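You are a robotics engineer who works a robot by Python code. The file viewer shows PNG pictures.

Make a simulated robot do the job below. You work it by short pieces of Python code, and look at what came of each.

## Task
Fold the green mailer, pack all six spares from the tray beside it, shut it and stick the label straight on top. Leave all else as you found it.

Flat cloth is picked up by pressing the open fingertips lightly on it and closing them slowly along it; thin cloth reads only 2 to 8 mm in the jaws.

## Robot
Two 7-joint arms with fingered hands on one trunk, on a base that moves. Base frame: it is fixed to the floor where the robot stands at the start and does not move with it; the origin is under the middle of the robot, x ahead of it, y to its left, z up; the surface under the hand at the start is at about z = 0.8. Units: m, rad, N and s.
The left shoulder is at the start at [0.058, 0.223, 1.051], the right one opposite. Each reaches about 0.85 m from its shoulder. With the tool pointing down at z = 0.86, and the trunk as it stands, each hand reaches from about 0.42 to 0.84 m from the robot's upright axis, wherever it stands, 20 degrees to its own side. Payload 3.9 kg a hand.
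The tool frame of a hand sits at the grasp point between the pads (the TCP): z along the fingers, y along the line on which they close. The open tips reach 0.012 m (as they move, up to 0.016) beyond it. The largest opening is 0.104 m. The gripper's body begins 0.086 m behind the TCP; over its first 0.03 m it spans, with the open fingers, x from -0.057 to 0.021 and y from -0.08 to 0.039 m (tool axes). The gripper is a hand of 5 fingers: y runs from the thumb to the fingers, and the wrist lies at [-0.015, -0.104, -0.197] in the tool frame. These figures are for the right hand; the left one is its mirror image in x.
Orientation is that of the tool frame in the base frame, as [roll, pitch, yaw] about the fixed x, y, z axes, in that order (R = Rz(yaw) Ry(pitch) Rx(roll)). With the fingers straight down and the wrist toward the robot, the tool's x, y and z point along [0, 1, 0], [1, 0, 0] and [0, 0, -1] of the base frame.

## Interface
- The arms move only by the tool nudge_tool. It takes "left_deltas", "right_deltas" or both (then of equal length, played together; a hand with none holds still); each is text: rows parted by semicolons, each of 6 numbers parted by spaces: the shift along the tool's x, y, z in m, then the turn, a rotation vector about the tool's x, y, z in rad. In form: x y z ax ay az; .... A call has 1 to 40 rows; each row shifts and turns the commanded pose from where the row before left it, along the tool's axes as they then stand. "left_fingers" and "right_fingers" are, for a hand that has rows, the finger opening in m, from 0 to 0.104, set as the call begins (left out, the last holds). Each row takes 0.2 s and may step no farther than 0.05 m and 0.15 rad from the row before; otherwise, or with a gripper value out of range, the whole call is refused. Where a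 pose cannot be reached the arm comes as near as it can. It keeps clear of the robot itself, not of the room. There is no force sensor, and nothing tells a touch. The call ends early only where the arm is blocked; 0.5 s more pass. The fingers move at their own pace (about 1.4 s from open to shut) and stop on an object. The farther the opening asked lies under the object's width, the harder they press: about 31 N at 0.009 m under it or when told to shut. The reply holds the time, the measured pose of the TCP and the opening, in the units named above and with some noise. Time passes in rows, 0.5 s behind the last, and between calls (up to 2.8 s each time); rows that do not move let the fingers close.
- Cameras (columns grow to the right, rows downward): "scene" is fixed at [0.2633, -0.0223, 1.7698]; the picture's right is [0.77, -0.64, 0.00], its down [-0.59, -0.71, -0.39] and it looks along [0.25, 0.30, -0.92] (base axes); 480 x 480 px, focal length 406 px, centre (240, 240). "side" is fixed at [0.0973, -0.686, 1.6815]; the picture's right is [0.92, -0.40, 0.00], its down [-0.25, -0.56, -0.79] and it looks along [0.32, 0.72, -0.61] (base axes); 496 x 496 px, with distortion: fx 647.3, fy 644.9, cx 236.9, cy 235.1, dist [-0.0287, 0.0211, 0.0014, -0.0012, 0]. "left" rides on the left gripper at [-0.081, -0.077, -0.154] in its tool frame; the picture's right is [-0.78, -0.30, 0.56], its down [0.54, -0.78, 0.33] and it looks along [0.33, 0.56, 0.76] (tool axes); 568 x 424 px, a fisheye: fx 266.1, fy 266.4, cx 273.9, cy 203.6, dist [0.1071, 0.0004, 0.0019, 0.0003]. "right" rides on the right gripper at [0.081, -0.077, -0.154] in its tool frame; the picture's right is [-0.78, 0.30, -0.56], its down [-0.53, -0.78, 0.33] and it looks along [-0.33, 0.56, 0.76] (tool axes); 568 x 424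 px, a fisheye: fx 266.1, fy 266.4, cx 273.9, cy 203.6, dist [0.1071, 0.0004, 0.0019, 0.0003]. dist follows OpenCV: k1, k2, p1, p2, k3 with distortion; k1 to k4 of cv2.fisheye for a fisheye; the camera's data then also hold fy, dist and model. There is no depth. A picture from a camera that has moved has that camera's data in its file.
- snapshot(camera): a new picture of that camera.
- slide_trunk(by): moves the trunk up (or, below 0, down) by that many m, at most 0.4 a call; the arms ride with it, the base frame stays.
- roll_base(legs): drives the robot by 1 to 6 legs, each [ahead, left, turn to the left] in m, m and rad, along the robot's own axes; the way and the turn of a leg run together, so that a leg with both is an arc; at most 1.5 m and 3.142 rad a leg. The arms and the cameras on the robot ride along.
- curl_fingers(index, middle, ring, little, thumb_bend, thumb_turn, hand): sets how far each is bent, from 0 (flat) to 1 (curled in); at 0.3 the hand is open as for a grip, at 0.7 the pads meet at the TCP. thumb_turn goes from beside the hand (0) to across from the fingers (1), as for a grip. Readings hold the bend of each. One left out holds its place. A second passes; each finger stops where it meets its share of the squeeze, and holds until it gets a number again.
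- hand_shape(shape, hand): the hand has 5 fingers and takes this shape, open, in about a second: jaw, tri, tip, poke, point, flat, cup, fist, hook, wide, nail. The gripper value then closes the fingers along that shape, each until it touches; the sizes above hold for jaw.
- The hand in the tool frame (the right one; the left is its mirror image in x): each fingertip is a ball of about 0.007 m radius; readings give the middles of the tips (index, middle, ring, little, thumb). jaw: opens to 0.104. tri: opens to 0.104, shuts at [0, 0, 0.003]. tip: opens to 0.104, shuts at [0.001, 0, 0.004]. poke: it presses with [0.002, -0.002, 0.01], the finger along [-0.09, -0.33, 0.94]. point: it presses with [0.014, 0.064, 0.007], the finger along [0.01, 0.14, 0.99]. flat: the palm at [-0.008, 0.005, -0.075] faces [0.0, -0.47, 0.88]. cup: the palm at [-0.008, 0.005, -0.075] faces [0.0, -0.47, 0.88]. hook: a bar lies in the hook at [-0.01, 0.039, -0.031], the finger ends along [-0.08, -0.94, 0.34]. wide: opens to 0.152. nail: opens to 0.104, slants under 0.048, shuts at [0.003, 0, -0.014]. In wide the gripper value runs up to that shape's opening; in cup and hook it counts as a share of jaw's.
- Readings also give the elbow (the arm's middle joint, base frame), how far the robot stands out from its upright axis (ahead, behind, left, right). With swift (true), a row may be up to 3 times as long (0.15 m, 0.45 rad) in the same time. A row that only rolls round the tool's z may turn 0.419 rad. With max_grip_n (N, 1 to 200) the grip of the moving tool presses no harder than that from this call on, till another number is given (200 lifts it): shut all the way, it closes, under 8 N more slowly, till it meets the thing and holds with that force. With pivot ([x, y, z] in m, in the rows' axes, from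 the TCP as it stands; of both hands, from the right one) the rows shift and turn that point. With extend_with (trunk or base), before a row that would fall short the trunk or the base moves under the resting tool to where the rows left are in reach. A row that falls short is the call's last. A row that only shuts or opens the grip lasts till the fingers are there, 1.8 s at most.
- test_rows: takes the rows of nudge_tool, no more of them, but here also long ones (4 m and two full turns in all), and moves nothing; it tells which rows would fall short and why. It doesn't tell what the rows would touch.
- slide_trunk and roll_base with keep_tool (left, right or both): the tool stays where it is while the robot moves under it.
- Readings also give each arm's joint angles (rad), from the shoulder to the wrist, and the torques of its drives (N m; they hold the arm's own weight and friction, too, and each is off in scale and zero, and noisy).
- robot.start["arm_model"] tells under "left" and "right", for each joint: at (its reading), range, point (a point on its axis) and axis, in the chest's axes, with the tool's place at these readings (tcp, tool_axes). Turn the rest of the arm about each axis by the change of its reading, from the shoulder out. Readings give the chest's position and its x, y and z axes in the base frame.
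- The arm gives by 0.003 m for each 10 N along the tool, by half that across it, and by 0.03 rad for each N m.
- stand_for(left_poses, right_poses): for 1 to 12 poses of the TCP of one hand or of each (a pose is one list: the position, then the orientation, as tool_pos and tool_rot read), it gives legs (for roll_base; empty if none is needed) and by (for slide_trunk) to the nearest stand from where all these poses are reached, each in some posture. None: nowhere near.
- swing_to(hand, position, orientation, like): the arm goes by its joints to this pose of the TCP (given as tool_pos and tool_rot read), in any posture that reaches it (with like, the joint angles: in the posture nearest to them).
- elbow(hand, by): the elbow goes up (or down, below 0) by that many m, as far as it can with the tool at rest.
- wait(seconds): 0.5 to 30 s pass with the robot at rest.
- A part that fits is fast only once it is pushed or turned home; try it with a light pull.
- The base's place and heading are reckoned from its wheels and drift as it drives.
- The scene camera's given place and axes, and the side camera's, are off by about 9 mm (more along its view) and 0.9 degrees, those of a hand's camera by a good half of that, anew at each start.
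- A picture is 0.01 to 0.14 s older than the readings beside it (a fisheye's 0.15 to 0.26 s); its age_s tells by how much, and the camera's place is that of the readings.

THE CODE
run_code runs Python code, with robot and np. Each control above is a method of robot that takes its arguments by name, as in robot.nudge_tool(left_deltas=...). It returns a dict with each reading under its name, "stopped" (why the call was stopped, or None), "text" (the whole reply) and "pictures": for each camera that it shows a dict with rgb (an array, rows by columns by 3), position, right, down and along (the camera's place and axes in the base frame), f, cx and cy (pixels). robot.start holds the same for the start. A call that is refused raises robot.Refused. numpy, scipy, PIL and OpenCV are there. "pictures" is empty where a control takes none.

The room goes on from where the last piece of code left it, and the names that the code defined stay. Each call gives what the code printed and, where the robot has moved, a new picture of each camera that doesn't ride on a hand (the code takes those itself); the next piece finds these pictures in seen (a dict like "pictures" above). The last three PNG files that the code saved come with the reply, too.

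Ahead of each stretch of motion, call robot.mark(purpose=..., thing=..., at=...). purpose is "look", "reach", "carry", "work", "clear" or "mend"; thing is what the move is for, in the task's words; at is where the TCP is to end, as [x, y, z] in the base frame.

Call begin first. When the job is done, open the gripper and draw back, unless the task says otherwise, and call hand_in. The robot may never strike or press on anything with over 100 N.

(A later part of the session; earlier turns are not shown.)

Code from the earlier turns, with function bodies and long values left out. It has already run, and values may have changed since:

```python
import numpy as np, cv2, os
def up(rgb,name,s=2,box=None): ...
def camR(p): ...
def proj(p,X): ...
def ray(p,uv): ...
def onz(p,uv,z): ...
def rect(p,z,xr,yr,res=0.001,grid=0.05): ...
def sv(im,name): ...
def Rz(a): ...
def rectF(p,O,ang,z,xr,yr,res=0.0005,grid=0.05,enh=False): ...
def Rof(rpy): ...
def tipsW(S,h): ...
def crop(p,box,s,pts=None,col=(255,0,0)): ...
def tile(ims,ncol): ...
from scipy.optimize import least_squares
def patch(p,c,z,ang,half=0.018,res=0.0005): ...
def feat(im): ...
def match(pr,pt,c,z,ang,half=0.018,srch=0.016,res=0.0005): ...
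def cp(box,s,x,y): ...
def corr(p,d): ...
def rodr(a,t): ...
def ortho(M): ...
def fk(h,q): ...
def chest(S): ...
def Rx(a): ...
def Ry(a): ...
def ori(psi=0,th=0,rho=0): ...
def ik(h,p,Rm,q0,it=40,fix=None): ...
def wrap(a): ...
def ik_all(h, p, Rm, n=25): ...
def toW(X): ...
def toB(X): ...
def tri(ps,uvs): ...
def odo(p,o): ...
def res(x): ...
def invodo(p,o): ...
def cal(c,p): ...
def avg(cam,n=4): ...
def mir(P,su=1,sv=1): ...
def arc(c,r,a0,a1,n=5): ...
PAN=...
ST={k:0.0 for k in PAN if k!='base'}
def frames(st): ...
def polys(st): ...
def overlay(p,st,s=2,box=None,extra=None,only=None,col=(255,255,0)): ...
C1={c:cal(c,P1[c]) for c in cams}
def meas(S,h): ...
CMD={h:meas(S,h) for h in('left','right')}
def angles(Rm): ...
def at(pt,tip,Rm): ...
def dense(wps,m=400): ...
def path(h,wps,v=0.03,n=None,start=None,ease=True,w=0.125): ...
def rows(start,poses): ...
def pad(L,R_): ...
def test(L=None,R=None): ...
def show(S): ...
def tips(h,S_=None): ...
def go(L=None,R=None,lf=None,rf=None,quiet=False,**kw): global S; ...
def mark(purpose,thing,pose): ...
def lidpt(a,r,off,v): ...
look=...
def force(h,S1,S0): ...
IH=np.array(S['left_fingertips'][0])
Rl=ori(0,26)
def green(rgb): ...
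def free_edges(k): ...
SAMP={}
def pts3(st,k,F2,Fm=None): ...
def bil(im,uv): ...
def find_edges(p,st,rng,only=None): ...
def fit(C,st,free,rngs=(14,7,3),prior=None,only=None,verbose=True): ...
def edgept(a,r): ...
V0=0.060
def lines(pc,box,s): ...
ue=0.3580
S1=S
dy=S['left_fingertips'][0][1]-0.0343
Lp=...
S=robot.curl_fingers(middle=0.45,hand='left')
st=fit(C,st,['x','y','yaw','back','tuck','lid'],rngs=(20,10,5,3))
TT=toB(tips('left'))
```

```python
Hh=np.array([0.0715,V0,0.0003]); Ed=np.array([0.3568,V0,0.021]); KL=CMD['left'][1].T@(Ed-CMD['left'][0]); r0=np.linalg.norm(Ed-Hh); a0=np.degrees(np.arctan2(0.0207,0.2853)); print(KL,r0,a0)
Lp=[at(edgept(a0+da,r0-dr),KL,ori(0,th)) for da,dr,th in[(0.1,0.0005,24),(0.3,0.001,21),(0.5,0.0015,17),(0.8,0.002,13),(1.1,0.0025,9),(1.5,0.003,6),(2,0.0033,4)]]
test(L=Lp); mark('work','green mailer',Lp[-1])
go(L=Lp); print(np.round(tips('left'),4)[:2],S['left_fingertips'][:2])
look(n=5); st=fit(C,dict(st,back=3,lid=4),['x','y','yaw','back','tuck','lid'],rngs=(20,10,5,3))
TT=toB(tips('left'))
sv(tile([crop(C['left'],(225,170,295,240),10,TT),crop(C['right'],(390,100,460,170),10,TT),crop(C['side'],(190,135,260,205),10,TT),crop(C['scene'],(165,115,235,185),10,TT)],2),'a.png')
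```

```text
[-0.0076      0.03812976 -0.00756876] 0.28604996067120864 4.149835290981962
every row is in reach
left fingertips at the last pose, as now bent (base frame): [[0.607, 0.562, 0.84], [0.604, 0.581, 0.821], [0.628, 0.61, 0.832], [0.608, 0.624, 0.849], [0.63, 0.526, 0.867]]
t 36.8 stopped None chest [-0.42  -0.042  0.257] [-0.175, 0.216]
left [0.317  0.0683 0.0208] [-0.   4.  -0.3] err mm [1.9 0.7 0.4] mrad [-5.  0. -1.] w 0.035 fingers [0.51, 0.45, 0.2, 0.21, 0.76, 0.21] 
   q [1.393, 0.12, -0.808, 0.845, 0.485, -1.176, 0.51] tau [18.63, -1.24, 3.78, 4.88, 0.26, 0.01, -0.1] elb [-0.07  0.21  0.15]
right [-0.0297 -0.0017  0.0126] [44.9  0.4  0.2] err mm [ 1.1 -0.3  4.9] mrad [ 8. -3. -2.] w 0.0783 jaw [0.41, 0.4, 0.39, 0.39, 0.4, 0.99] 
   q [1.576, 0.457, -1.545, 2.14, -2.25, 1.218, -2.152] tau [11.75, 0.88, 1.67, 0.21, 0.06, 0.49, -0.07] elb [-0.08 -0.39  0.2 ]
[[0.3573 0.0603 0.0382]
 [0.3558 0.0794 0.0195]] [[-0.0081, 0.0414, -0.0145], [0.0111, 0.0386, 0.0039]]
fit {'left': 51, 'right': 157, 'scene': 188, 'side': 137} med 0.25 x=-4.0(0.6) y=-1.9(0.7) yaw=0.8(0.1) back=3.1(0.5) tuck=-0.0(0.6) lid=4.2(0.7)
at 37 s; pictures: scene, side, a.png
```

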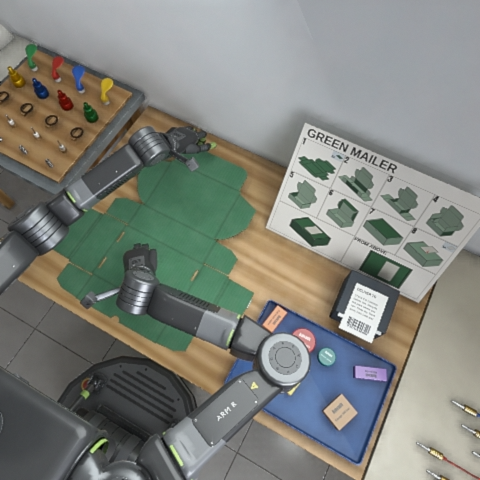

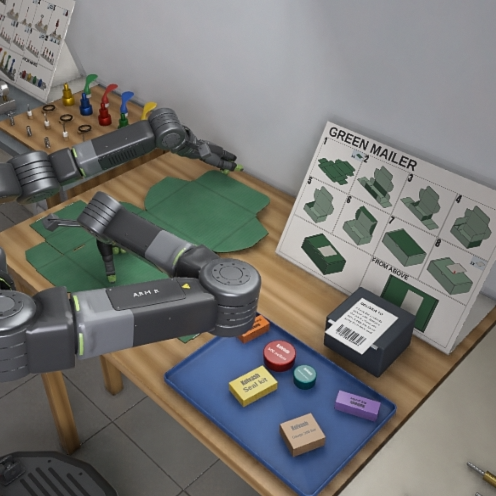

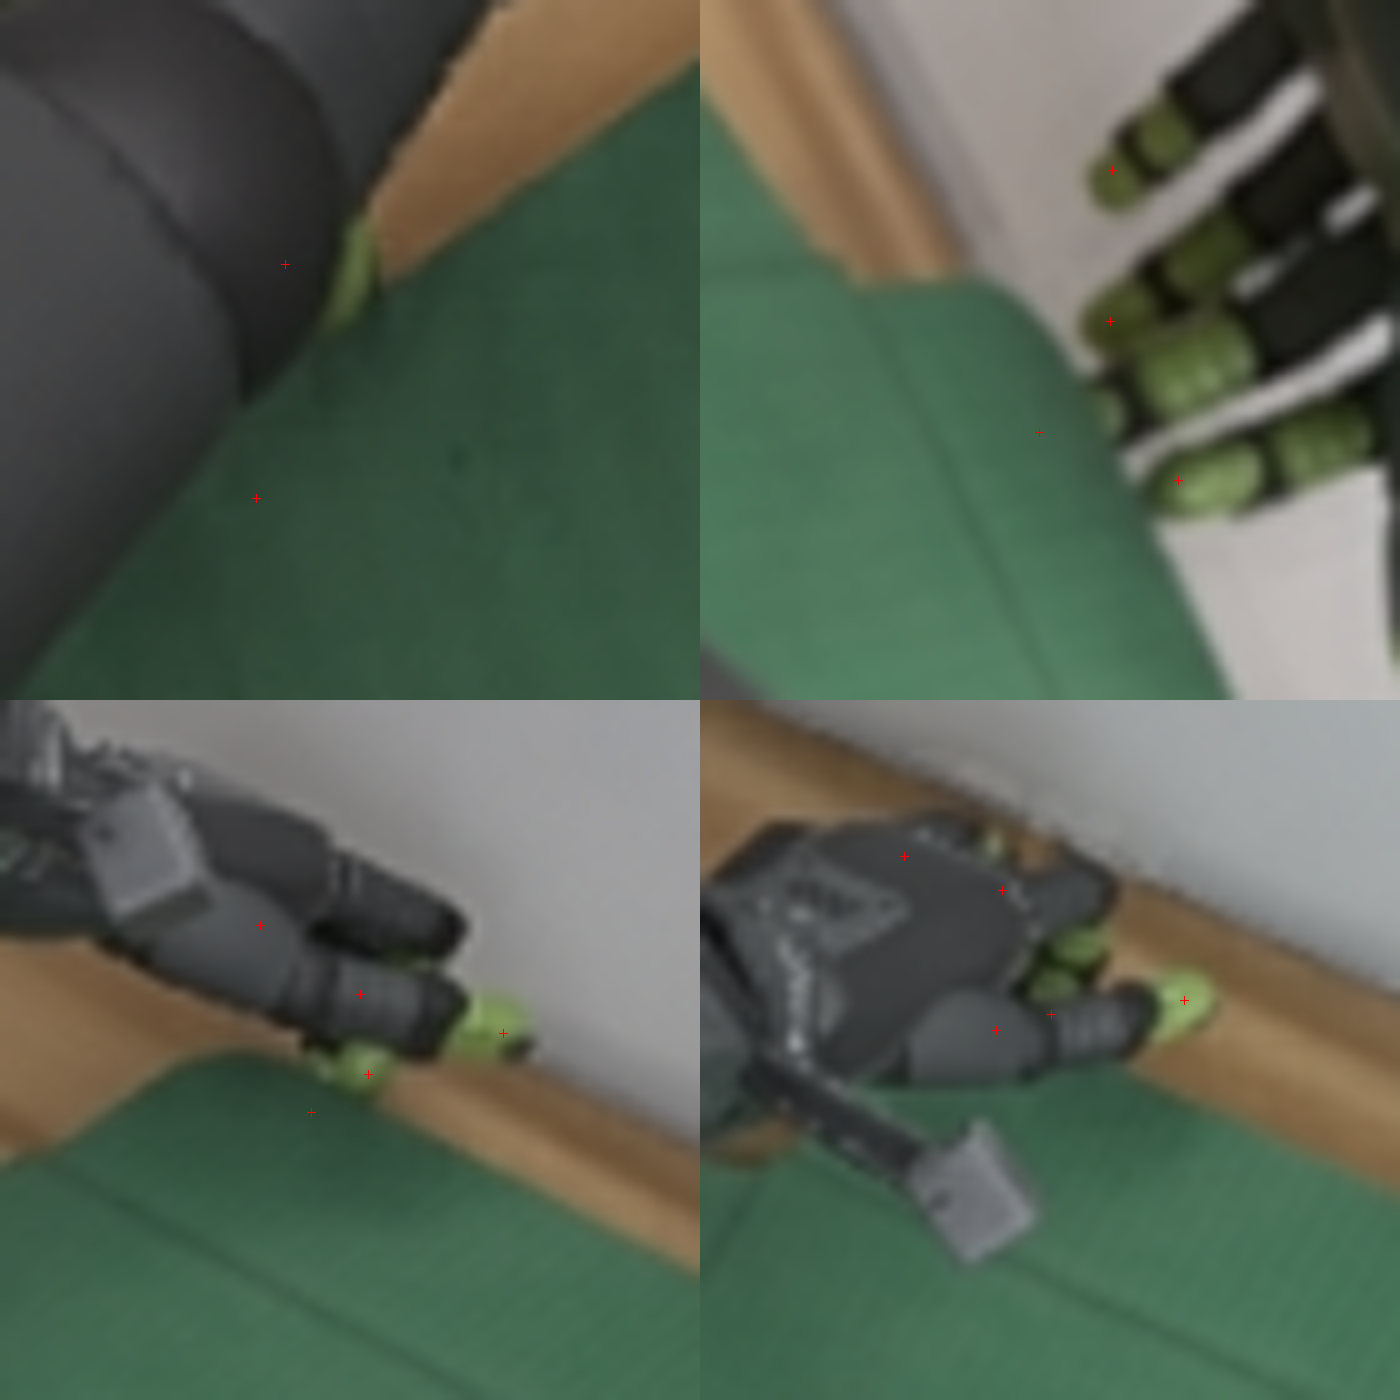

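```python
mark('work','green mailer',edgept(45,0.28))
S=robot.curl_fingers(index=0.33,middle=0.52,ring=0.5,hand='left'); print(np.round(tips('left'),4)[:3],S['left_fingertips'][:3],S['left_bend'])
look(n=3); st=fit(C,st,['x','y','yaw','back','tuck','lid'],rngs=(20,10,5,3))
MT=np.array([0.011,0.030,0.004]); VM=0.079
def arcpt(a,r,v=VM): a=np.radians(a); return np.array([0.0712+r*np.cos(a),v,0.0003+r*np.sin(a)])
cur=CMD['left'][0]+CMD['left'][1]@MT; rc=np.hypot(cur[0]-0.0712,cur[2]); ac=np.degrees(np.arctan2(cur[2],cur[0]-0.0712)); print(rc,ac)
if st['back']+st['lid']>3:
    Lp=[at(arcpt(a,r),MT,ori(0,th)) for a,r,th in[(5,rc-0.0003,4),(8,rc-0.001,4),(12,rc-0.002,4),(17,0.2715,5),(23,0.270,6),(29,0.269,8),(35,0.268,10),(40,0.267,11),(43,0.2665,12),(44,0.2665,12)]]
    go(L=Lp); print(np.round(tips('left'),4)[:3],S['left_fingertips'][:3])
    look(n=4); st=fit(C,dict(st,back=36,lid=12,tuck=3),['back','tuck','lid'],rngs=(25,12,6,3))
sv(overlay(C['left'],st,2),'a.png'); sv(overlay(C['right'],st,2),'b.png'); sv(overlay(C['side'],st,4,(20,20,320,300)),'c.png')
```

```text
[[0.351  0.0621 0.0254]
 [0.348  0.0791 0.0205]
 [0.3521 0.0959 0.0232]] [[-0.0057, 0.0345, -0.002], [0.0113, 0.0311, 0.0026], [0.0281, 0.0354, 0.0001]] [0.52, 0.52, 0.49, 0.23, 0.77, 0.25]
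fit {'left': 51, 'right': 108, 'scene': 186, 'side': 133} med 0.28 x=-7.9(1.0) y=-2.1(0.8) yaw=1.2(0.1) back=4.2(0.5) tuck=0.3(0.6) lid=4.0(0.8)
0.2747422282657167 3.8574306175123145
t 40.6 stopped None chest [-0.42  -0.041  0.257] [-0.175, 0.216]
left [0.2334 0.0688 0.1858] [-0.2 11.8 -0.1] err mm [0.7 0.8 2.7] mrad [-1.  3. -4.] w 0.0471 fingers [0.33, 0.53, 0.51, 0.22, 0.77, 0.25] 
   q [1.456, 0.283, -0.745, 1.461, 0.501, -1.607, 0.658] tau [17.45, 0.12, 5.58, 3.16, -0.62, 0.68, -0.01] elb [-0.08  0.26  0.18]
right [-0.0298 -0.0017  0.0124] [44.9  0.5 -0. ] err mm [ 1.  -0.3  4.7] mrad [ 7. -7. -2.] w 0.0796 jaw [0.39, 0.4, 0.39, 0.39, 0.39, 0.99] 
   q [1.573, 0.457, -1.548, 2.136, -2.258, 1.215, -2.152] tau [12.27, 0.28, 1.88, -0.19, 0.12, 0.53, -0.03] elb [-0.08 -0.39  0.2 ]
[[0.2895 0.0631 0.1956]
 [0.2633 0.0797 0.1892]
 [0.2649 0.0974 0.1933]] [[-0.0055, 0.0569, 0.0019], [0.011, 0.0299, 0.0028], [0.0287, 0.0323, -0.0009]]
fit {'left': 59, 'right': 115, 'scene': 212, 'side': 146} med 0.34 back=35.3(0.6) tuck=2.3(0.9) lid=13.1(0.9)
at 41 s; pictures: scene, side, a.png, b.png, c.png
```

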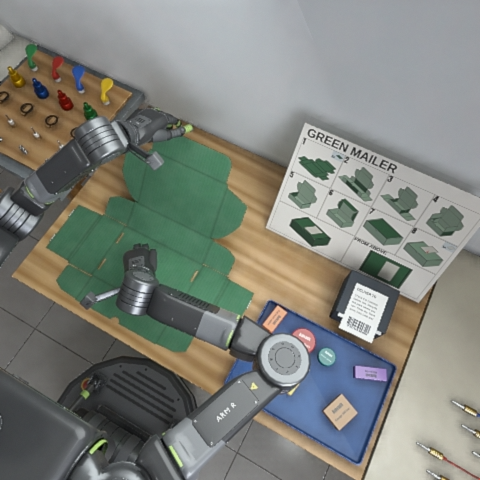

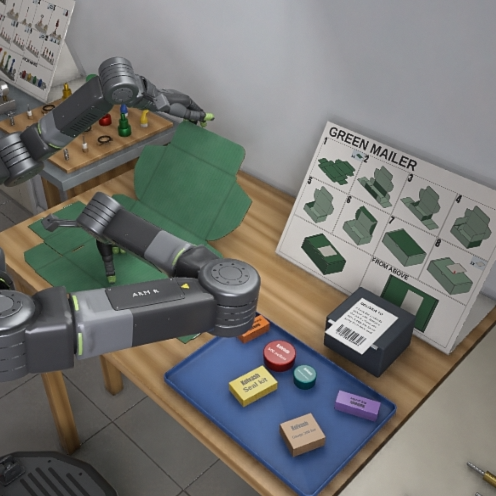

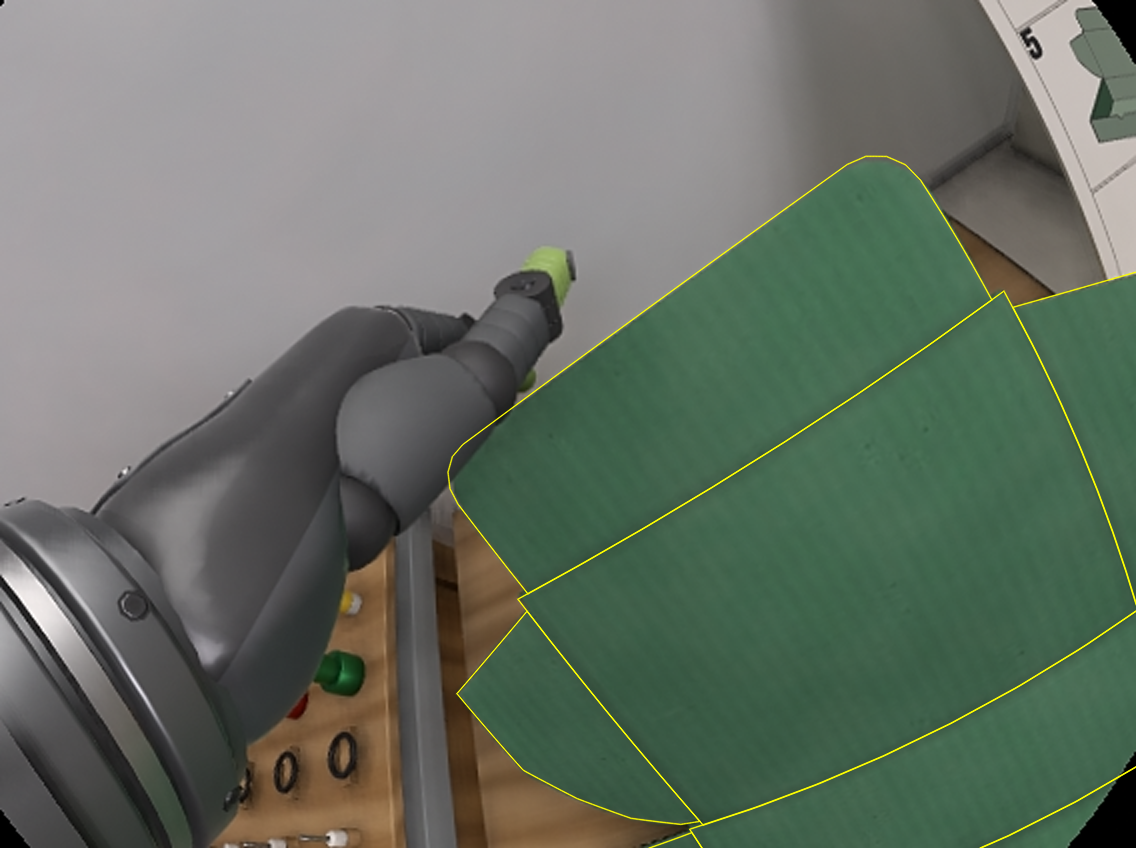

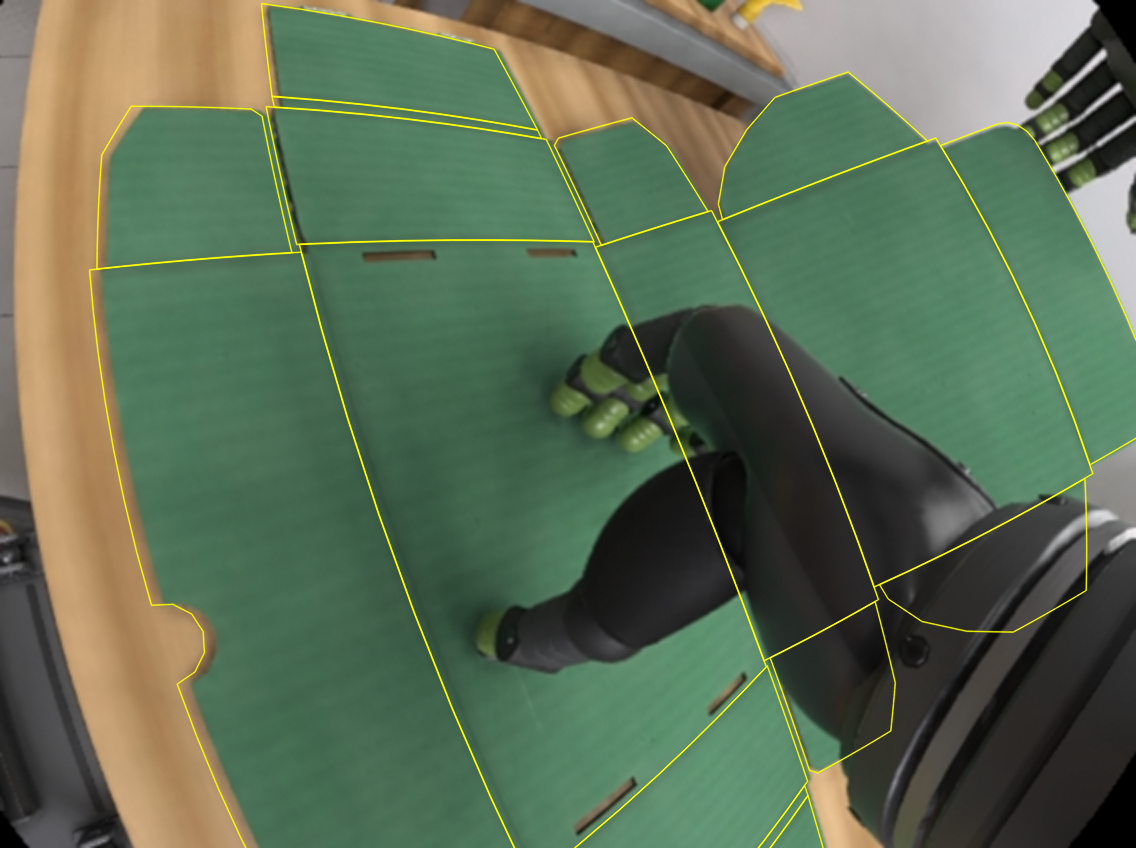

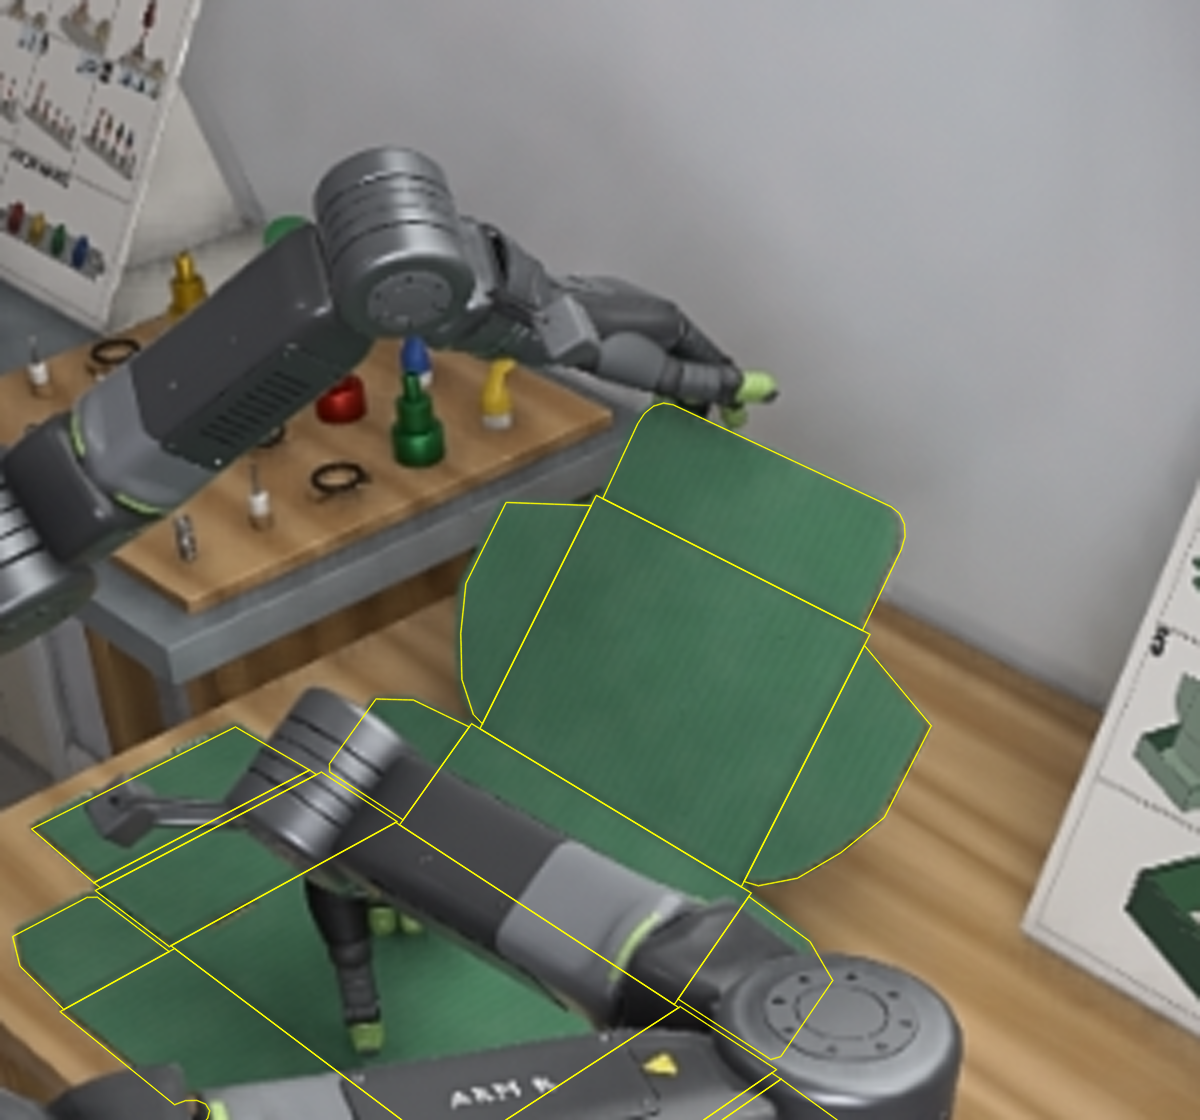

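```python
st=fit(C,st,['x','y','yaw','back','tuck','lid'],rngs=(6,3)); ST.update(st)
def arcpt(a,r,v=VM): a=np.radians(a); return np.array([0.0695+r*np.cos(a),v,0.0003+r*np.sin(a)])
def lpose(a): f=np.clip((a-44)/70,0,1); return at(arcpt(a,0.2665-0.002*f),MT,ori(-25*f,12-2*f))
Lp=[lpose(a) for a in(46,51,58,66,74,82,90,97,102,104)]
KR=np.array([0.003,0,0.0035]); hp=CMD['right'][0]+CMD['right'][1]@KR
Rp=[at(hp,KR,ori(45,0,r)) for r in(-1,-3,-6,-9,-12,-14,-15)]
test(L=Lp+[lpose(112),lpose(120)],R=Rp)
mark('work','green mailer',Lp[-1])
go(L=Lp,R=Rp); print(np.round(tips('left'),4)[:3]); print(np.round(tips('right'),4))
look(n=4); st=fit(C,dict(st,back=95,lid=14,tuck=3),['x','y','yaw','back','tuck','lid'],rngs=(25,12,6,3))
sv(overlay(C['left'],st,2),'a.png'); sv(overlay(C['right'],st,2),'b.png'); sv(overlay(C['side'],st,4,(0,20,300,330)),'c.png')
```

```text
fit {'left': 31, 'right': 160, 'scene': 208, 'side': 139} med 0.28 x=-4.8(1.1) y=-3.4(0.7) yaw=1.2(0.1) back=35.6(0.6) tuck=1.6(1.0) lid=13.2(0.9)
every row is in reach
left fingertips at the last pose, as now bent (base frame): [[0.239, 0.41, 1.038], [0.214, 0.429, 1.032], [0.217, 0.447, 1.036], [0.243, 0.465, 1.062], [0.22, 0.368, 1.079]]
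right fingertips at the last pose, as now bent (base frame): [[0.285, 0.409, 0.803], [0.299, 0.402, 0.809], [0.313, 0.398, 0.816], [0.324, 0.394, 0.834], [0.251, 0.319, 0.806]]
t 43.9 stopped None chest [-0.423 -0.042  0.258] [-0.175, 0.216]
left [-0.023   0.0804  0.2566] [-21.1  10.2  -0.2] err mm [3.7 0.6 0.8] mrad [-3.  2.  5.] w 0.0471 fingers [0.33, 0.44, 0.5, 0.21, 0.77, 0.25] 
   q [1.745, 0.756, -0.826, 2.271, 1.318, -1.752, 0.995] tau [11.82, -0.01, 5.5, -2.28, -0.54, 0.34, 0.06] elb [-0.14  0.4   0.27]
right [-0.0323  0.0013  0.0147] [ 45.    0.9 -14.5] err mm [-0.8  2.   6.3] mrad [18. -5.  0.] w 0.08 jaw [0.39, 0.39, 0.39, 0.39, 0.39, 0.99] 
   q [1.635, 0.319, -1.639, 2.168, -2.405, 1.431, -2.087] tau [12.33, 1.01, 1.45, -1.26, 0.23, 0.77, -0.03] elb [-0.07 -0.35  0.22]
[[0.0276 0.055  0.2649]
 [0.0195 0.0788 0.2575]
 [0.0189 0.0947 0.2629]]
[[-0.0031  0.0381  0.0102]
 [ 0.0094  0.0267  0.0144]
 [ 0.0208  0.0169  0.0219]
 [ 0.0289  0.009   0.0407]
 [-0.065  -0.034   0.0114]]
fit {'left': 144, 'right': 85, 'scene': 123, 'side': 129} med 0.27 x=-5.4(1.0) y=1.1(1.3) yaw=1.1(0.1) back=97.2(0.4) tuck=2.2(0.6) lid=7.5(0.6)
at 44 s; pictures: scene, side, a.png, b.png, c.png
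```

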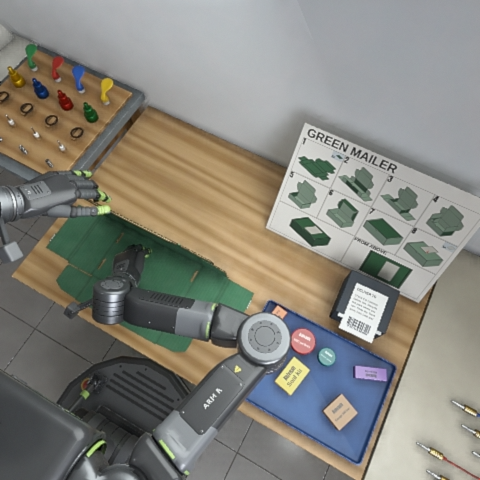

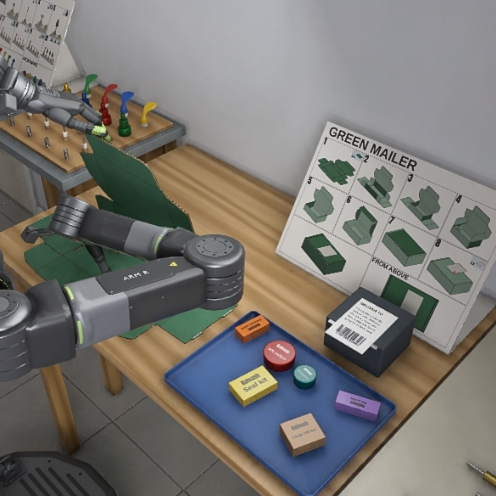

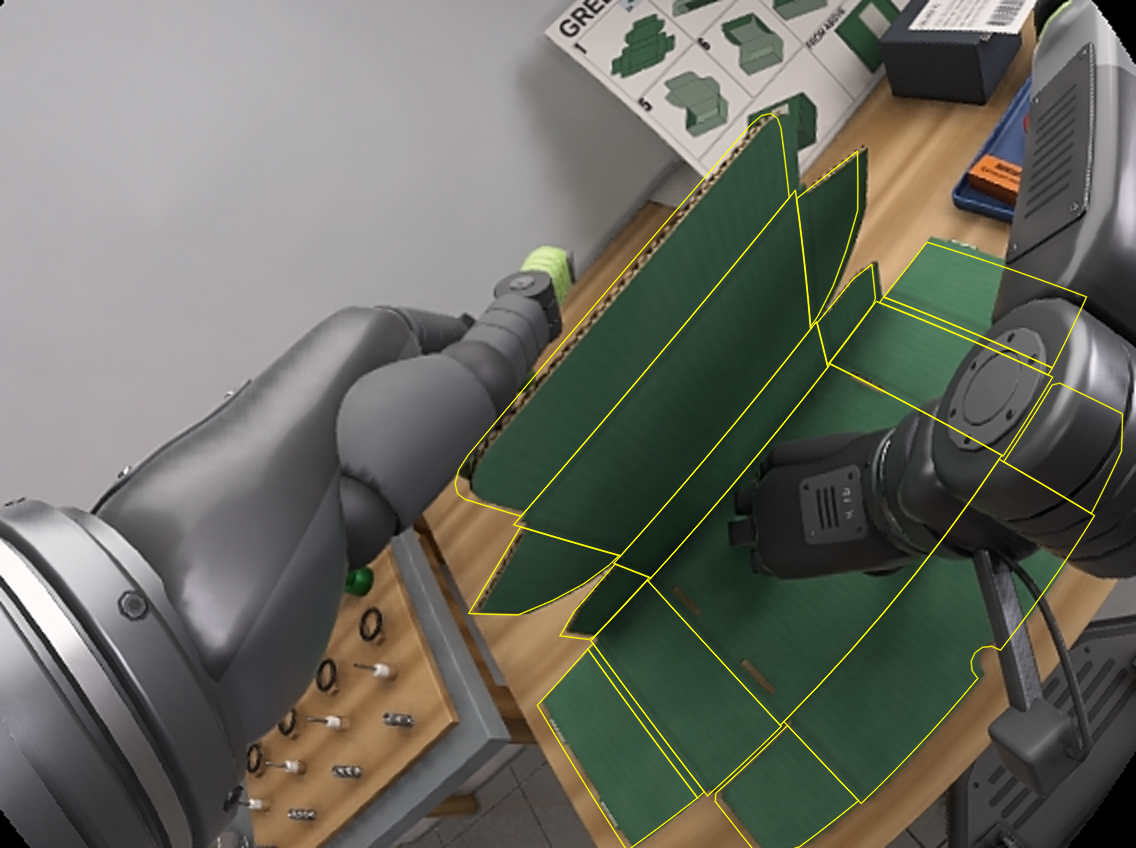

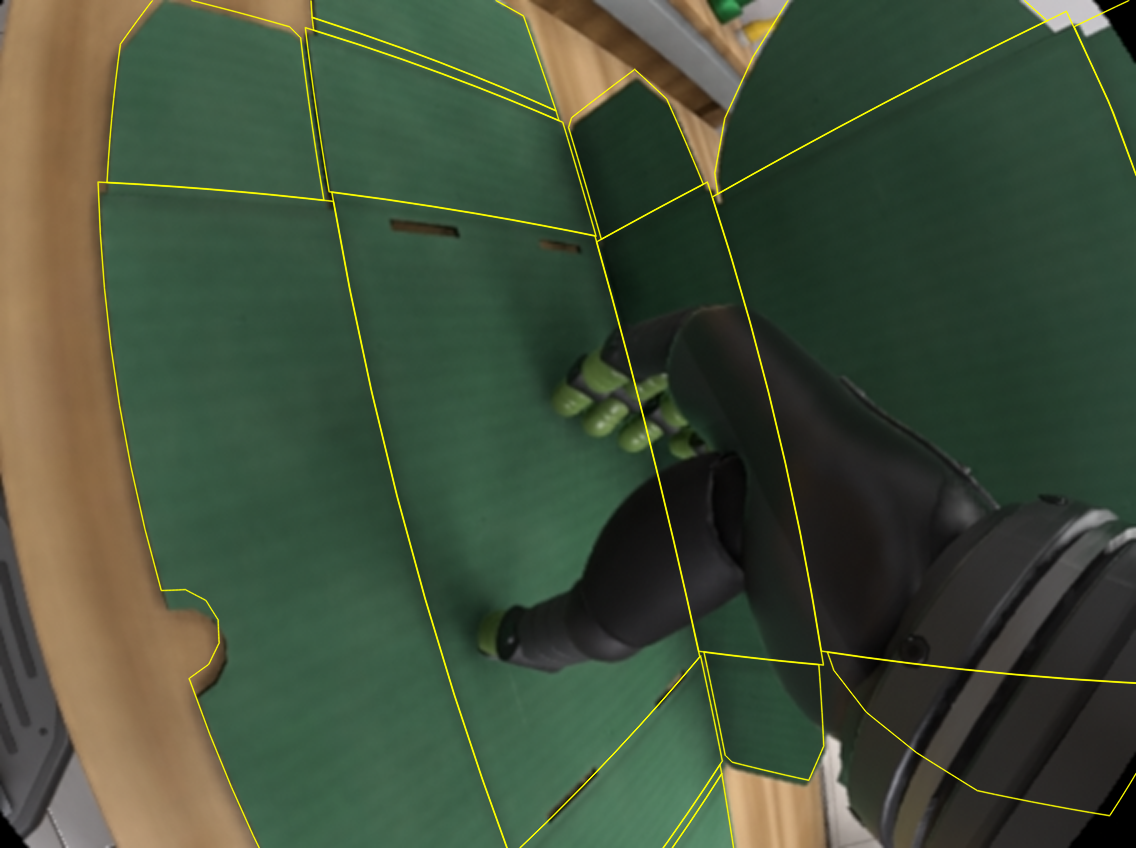

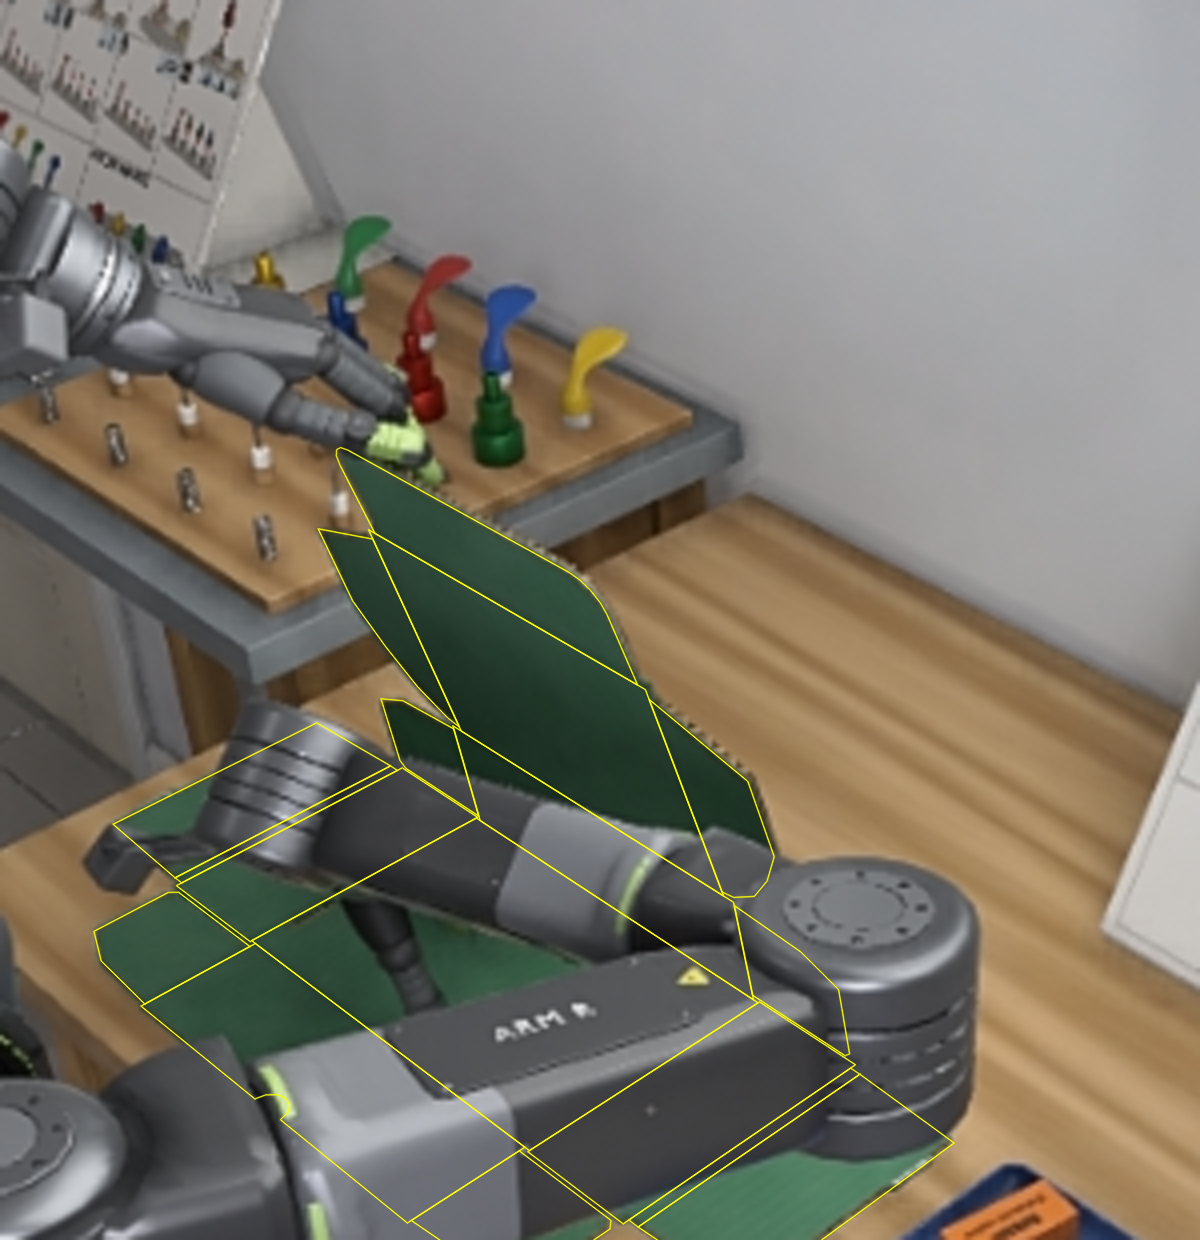

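```python
ST.update(th=0.0026,hz=0.0,z=-0.0012); st.update(th=0.0026,hz=0.0,z=-0.0012)
def frames(st):
    Fm={'base':(Rz(np.radians(st['yaw'])),np.array([st['x'],st['y'],st['z']+st['th']/2]))}
    for k,(par,pt,ax,poly) in PAN.items():
        if par is None: continue
        Rp,tp=Fm[par]; Ri=rodr(ax,np.radians(st[k])); c=np.array([*pt,st['hz']]); Fm[k]=(Rp@Ri,Rp@(c-Ri@c)+tp)
    return Fm
def side_of(p,Fm,k): return np.sign((toW(p['position'])[0]-Fm[k][1])@Fm[k][0][:,2])
def pts3(st,k,F2,Fm=None,sd=0):
    Fm=Fm or frames(st); return np.c_[F2,np.full(len(F2),sd*st['th']/2)]@Fm[k][0].T+Fm[k][1]
def polys(st,p=None):
    Fm=frames(st); return {k:pts3(st,k,np.array(PAN[k][3]),Fm,0 if p is None else side_of(p,Fm,k)) for k in PAN}
def hidden(p,st,Fm,k,X):
    o=toW(p['position'])[0]; hid=np.zeros(len(X),bool)
    for kk in PAN:
        if kk==k: continue
        Rk,tk=Fm[kk]; a=(o-tk)@Rk; b=(X-tk)@Rk; t=a[2]/(a[2]-b[:,2]+1e-12); Q=a+(b-a)*t[:,None]; P=np.array(PAN[kk][3],np.float32)
        for i in np.where((t>0)&(t<0.985))[0]:
            if cv2.pointPolygonTest(P,(float(Q[i,0]),float(Q[i,1])),False)>0: hid[i]=True
    return hid
def find_edges(p,st,rng,only=None):
    g,bl=green(p['rgb']); lum=np.asarray(p['rgb'],np.float32).sum(2); Fm=frames(st); out=[]; s=np.arange(-rng-3,rng+3.01,0.5)
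    isg=((g>0.12)&(bl>0.0)&(bl<g)&(lum>45)).astype(np.float32)
    for k,A in SAMP.items():
        if len(A)==0 or (only and k not in only): continue
        sd=side_of(p,Fm,k); XW=pts3(st,k,A[:,:2],Fm,sd); X=toB(XW); uv=proj(p,X); tt=proj(p,toB(pts3(st,k,A[:,:2]+A[:,2:4]*1e-3,Fm,sd)))-uv; nn=proj(p,toB(pts3(st,k,A[:,:2]+A[:,4:]*1e-3,Fm,sd)))-uv
        n=np.c_[tt[:,1],-tt[:,0]]; n/=np.linalg.norm(n,axis=1)[:,None]+1e-9; n*=np.sign((n*nn).sum(1))[:,None]
        U=uv[:,None]+n[:,None]*s[None,:,None]; G=bil(g,U); I=bil(isg,U); Lm=bil(lum,U); front=((X-p['position'])@p['along']>0.02)&~hidden(p,st,Fm,k,XW)
        for i in range(len(A)):
            if not front[i] or G[i].min()<-5: continue
            best=None
            for j in np.where((G[i,6:-6]>G[i,7:-5]))[0]+6:
                if I[i,j-6:j-3].min()>0.9 and G[i,j+4:j+7].max()<0.04 and Lm[i,j+4:j+7].max()>210:
                    mid=(G[i,j-5]+G[i,j+5])/2
                    if G[i,j]>=mid>G[i,j+1]:
                        d=s[j]+0.5*(G[i,j]-mid)/(G[i,j]-G[i,j+1])
                        if best is None or abs(d)<abs(best): best=d
            if best is not None: out.append((k,A[i,:2],uv[i]+n[i]*best,n[i]))
    return out
MET=('x','y','z','th','hz')
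def fit(C,st,free,rngs=(14,7,3),prior=None,only=None,verbose=True,man=None):
    global FD
    st=dict(st); st0=dict(st); cs=list(C)
    for rg in rngs:
        E={c:find_edges(C[c],st,rg if c in('left','right') else max(2,rg*0.45),only) for c in cs}; F0=frames(st)
        G={c:{k:[np.array([e[j] for e in E[c] if e[0]==k]) for j in(1,2,3)]+[side_of(C[c],F0,k)] for k in set(e[0] for e in E[c])} for c in cs}
        sc=max(1,rg/3)
        def rs(x):
            s2=dict(st); s2.update(zip(free,x[:len(free)])); Fm=frames(s2); r=[]
            for ic,c in enumerate(cs):
                d=x[len(free)+6*ic:len(free)+6*ic+6]; p=corr(C[c],d); r.append(d/np.array([.0005]*3+[.001]*3))
                for k,(F2,uv,n,sd) in G[c].items():
                    e=((proj(p,toB(pts3(s2,k,F2,Fm,sd)))-uv)*n).sum(1)/(1.3 if c in('left','right') else 0.8)/sc
                    r.append(np.sign(e)*np.sqrt(np.log1p(e*e)))
                for (cc,k,f2,uv) in man or []:
                    if cc==c: r.append((proj(p,toB(pts3(s2,k,np.array([f2]),Fm)))[0]-uv)/0.7)
            r.append(np.array([(s2[k]-st0[k])/((prior or {}).get(k,0.02 if k in MET else 25)) for k in free]))
            return np.concatenate(r)
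        so=least_squares(rs,np.r_[[st[k] for k in free],np.zeros(6*len(cs))],x_scale=np.r_[[0.001 if k in MET else 1 for k in free],[0.001]*6*len(cs)],max_nfev=20)
        st.update(zip(free,map(float,so.x[:len(free)])))
    FD={c:so.x[len(free)+6*ic:len(free)+6*ic+6] for ic,c in enumerate(cs)}
    if verbose:
        sd=np.sqrt(np.diag(np.linalg.pinv(so.jac.T@so.jac)))
        print('fit',{c:len(E[c]) for c in cs},'med',round(float(np.median(np.abs(so.fun))),2),' '.join('%s=%.1f(%.1f)'%(k,st[k]*(1000 if k in MET else 1),sd[i]*(1000 if k in MET else 1)) for i,k in enumerate(free)))
    return st
def overlay(p,st,s=2,box=None,extra=None,only=None,col=(255,255,0)):
    H,Wd=p['rgb'].shape[:2]; box=box or (0,0,Wd,H); im=crop(p,box,s).copy()
    def draw(P,c,k=None):
        Q=np.vstack([np.linspace(P[i],P[(i+1)%len(P)],10) for i in range(len(P))]); XB=toB(Q)
        ok=(XB-p['position'])@p['along']>0.01; uv=(proj(p,XB)-box[:2]+.5)*s
        if k: ok&=~hidden(p,st,Fm,k,Q)
        for i in range(len(Q)-1):
            if ok[i] and ok[i+1] and np.abs(uv[i:i+2]).max()<1e4: cv2.line(im,tuple((uv[i]*16).astype(int).tolist()),tuple((uv[i+1]*16).astype(int).tolist()),c,1,cv2.LINE_AA,4)
    if st:
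      Fm=frames(st)
      for k,P in polys(st,p).items():
        if only is None or k in only: draw(P,col,k)
    for P in extra or []: draw(np.array(P),(255,0,0))
    return im
print(fit(C1,dict(ST,x=0,y=0,yaw=0,back=0,lid=0,tuck=0),['x','y','yaw','z']) and '')
st=fit(C,dict(st,y=-0.003),['x','y','yaw','z','back','tuck','lid','hz'],rngs=(8,5,3)); print({c:np.round(FD[c]*1000,1) for c in FD})
sv(overlay(C['left'],st,4,(210,40,500,360)),'a.png'); sv(overlay(C['right'],st,2),'b.png')
```

```text
fit {'scene': 254, 'side': 160, 'left': 101, 'right': 186} med 0.32 x=1.5(0.4) y=0.2(0.4) yaw=0.3(0.0) z=-3.6(0.4)

fit {'left': 193, 'right': 102, 'scene': 123, 'side': 115} med 0.28 x=-5.8(0.4) y=-3.1(0.4) yaw=1.1(0.0) z=-2.5(0.5) back=96.2(0.5) tuck=2.5(0.5) lid=9.0(0.6) hz=0.2(0.4)
{'left': array([-1.1, -0.5,  0.1, -0.3, -1.2,  0.4]), 'right': array([-1. ,  0. , -0.1, -0.6, -0.7, -0.3]), 'scene': array([ 0.5,  0. , -0.3,  0. ,  1.3, -0.5]), 'side': array([-0.1,  0.4,  0.1, -1.3,  0.3, -0.4])}
at 44 s; pictures: a.png, b.png
```

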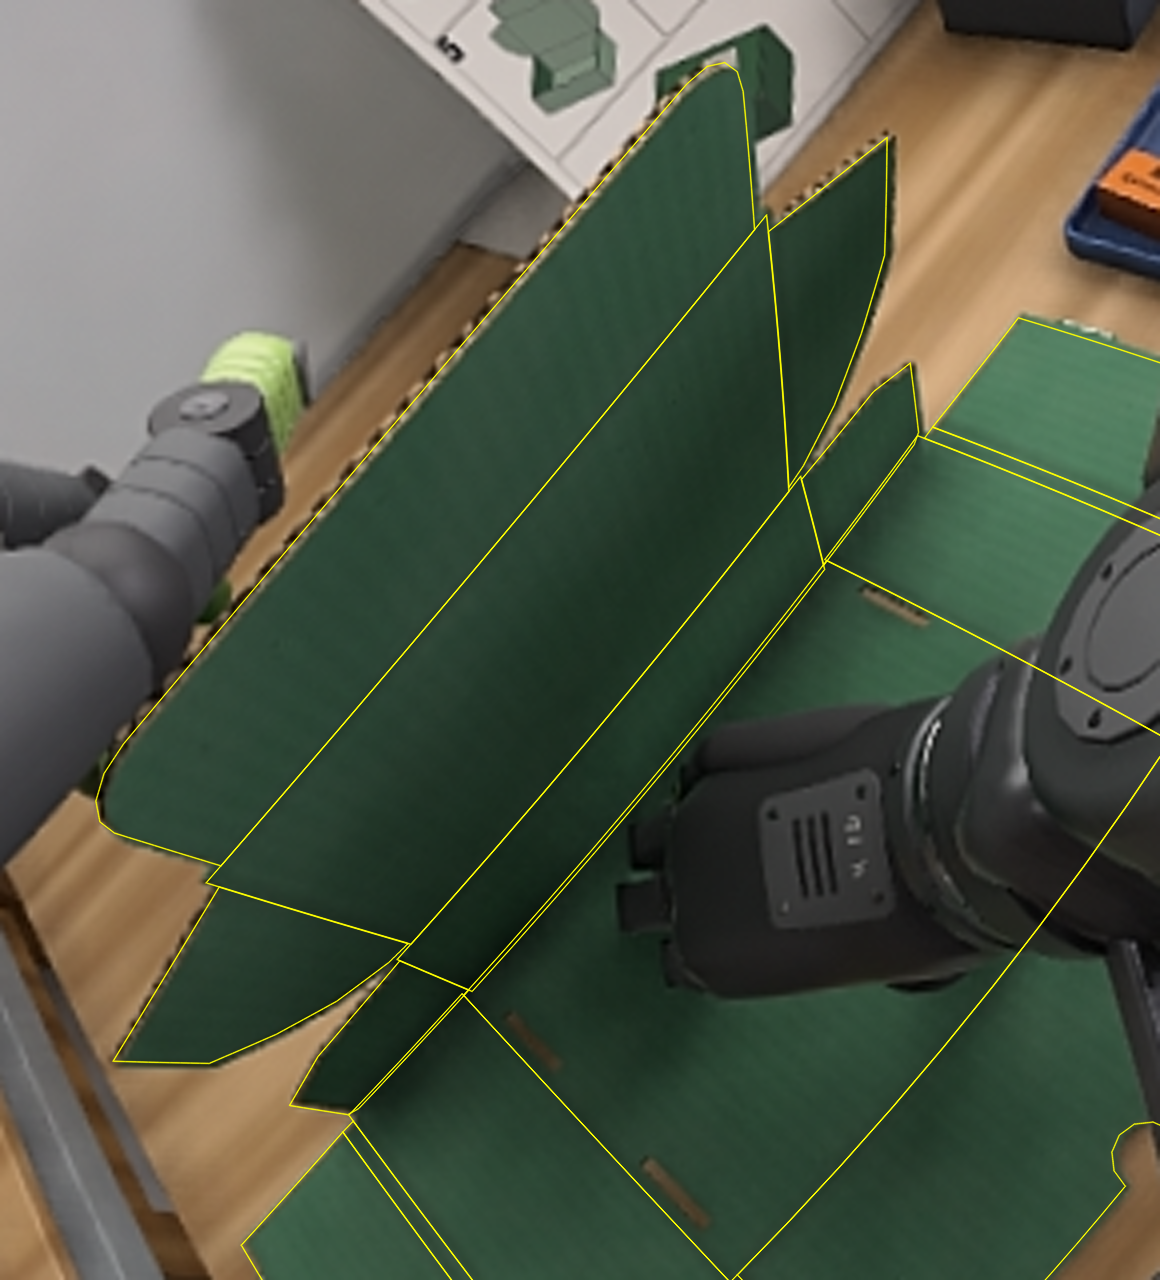

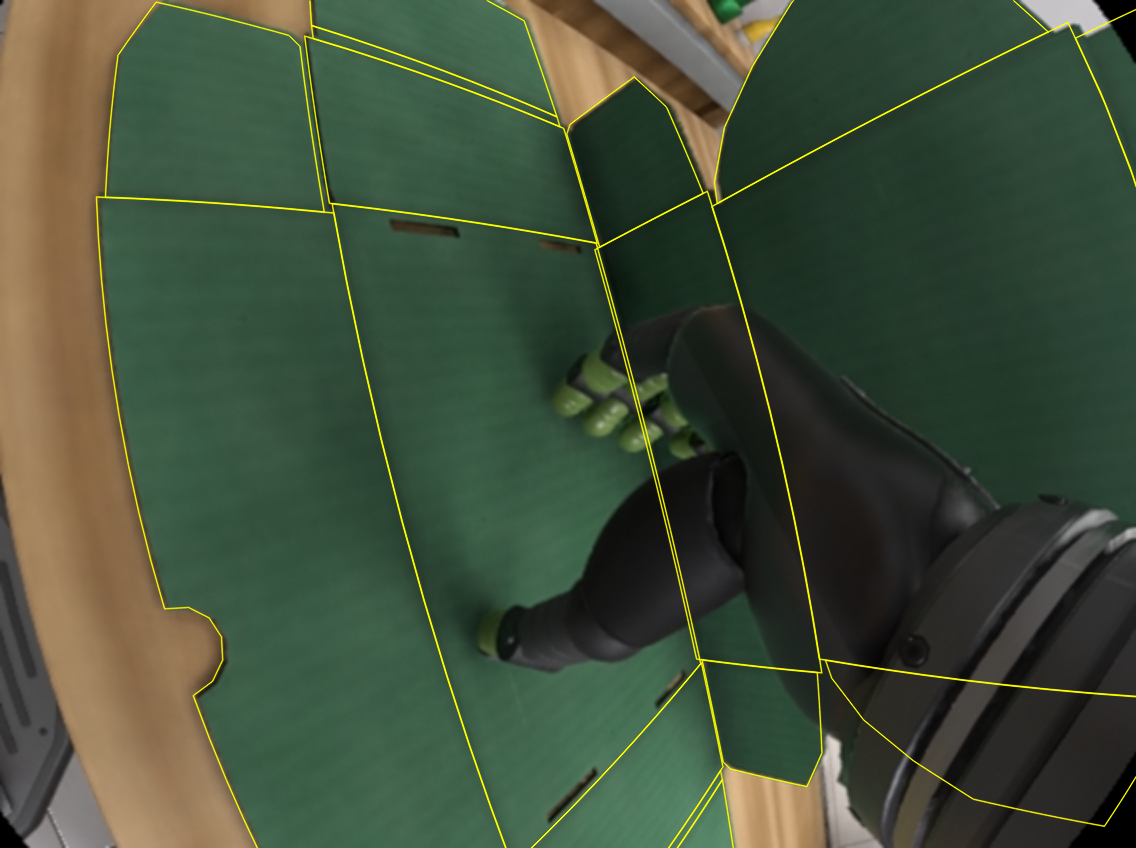

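```python
ST.update(st); ST['hz']=0.0; ST['z']=-0.002
Lp=[lpose(a) for a in(106,109,111,111,109,103,96,90,86,84)]
mark('work','green mailer',Lp[-1])
go(L=Lp); print(np.round(tips('left'),4)[:3])
look(n=4); st=fit(C,dict(ST,back=88,lid=0,tuck=0),['x','y','yaw','back','tuck','lid'],rngs=(25,12,6,3))
sv(overlay(C['left'],st,2),'a.png'); sv(overlay(C['right'],st,2),'b.png')
```

```text
t 46.4 stopped None chest [-0.423 -0.041  0.255] [-0.175, 0.216]
left [0.0665 0.0752 0.262 ] [-14.2  10.9  -0.4] err mm [ 1.3 -0.6 -0.5] mrad [-6.  0. -0.] w 0.0484 fingers [0.33, 0.47, 0.5, 0.21, 0.77, 0.25] 
   q [1.768, 0.66, -0.942, 2.002, 1.133, -1.695, 0.911] tau [13.23, -0.04, 6.3, -0.64, -0.74, 0.65, 0.06] elb [-0.12  0.37  0.27]
right [-0.0321  0.0013  0.0148] [ 45.1   0.9 -14.5] err mm [-0.5  2.   6.4] mrad [18. -5.  2.] w 0.0801 jaw [0.39, 0.39, 0.39, 0.39, 0.39, 0.99] 
   q [1.642, 0.319, -1.632, 2.173, -2.398, 1.438, -2.087] tau [11.8, 1.03, 1.34, -0.86, 0.25, 0.76, 0.03] elb [-0.06 -0.34  0.22]
[[0.1176 0.0561 0.2692]
 [0.106  0.0817 0.2637]
 [0.1047 0.094  0.2684]]
fit {'left': 151, 'right': 121, 'scene': 192, 'side': 136} med 0.32 x=-4.9(0.4) y=-2.5(0.4) yaw=1.1(0.0) back=79.5(0.3) tuck=1.2(0.5) lid=5.9(0.5)
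at 46 s; pictures: scene, side, a.png, b.png
```

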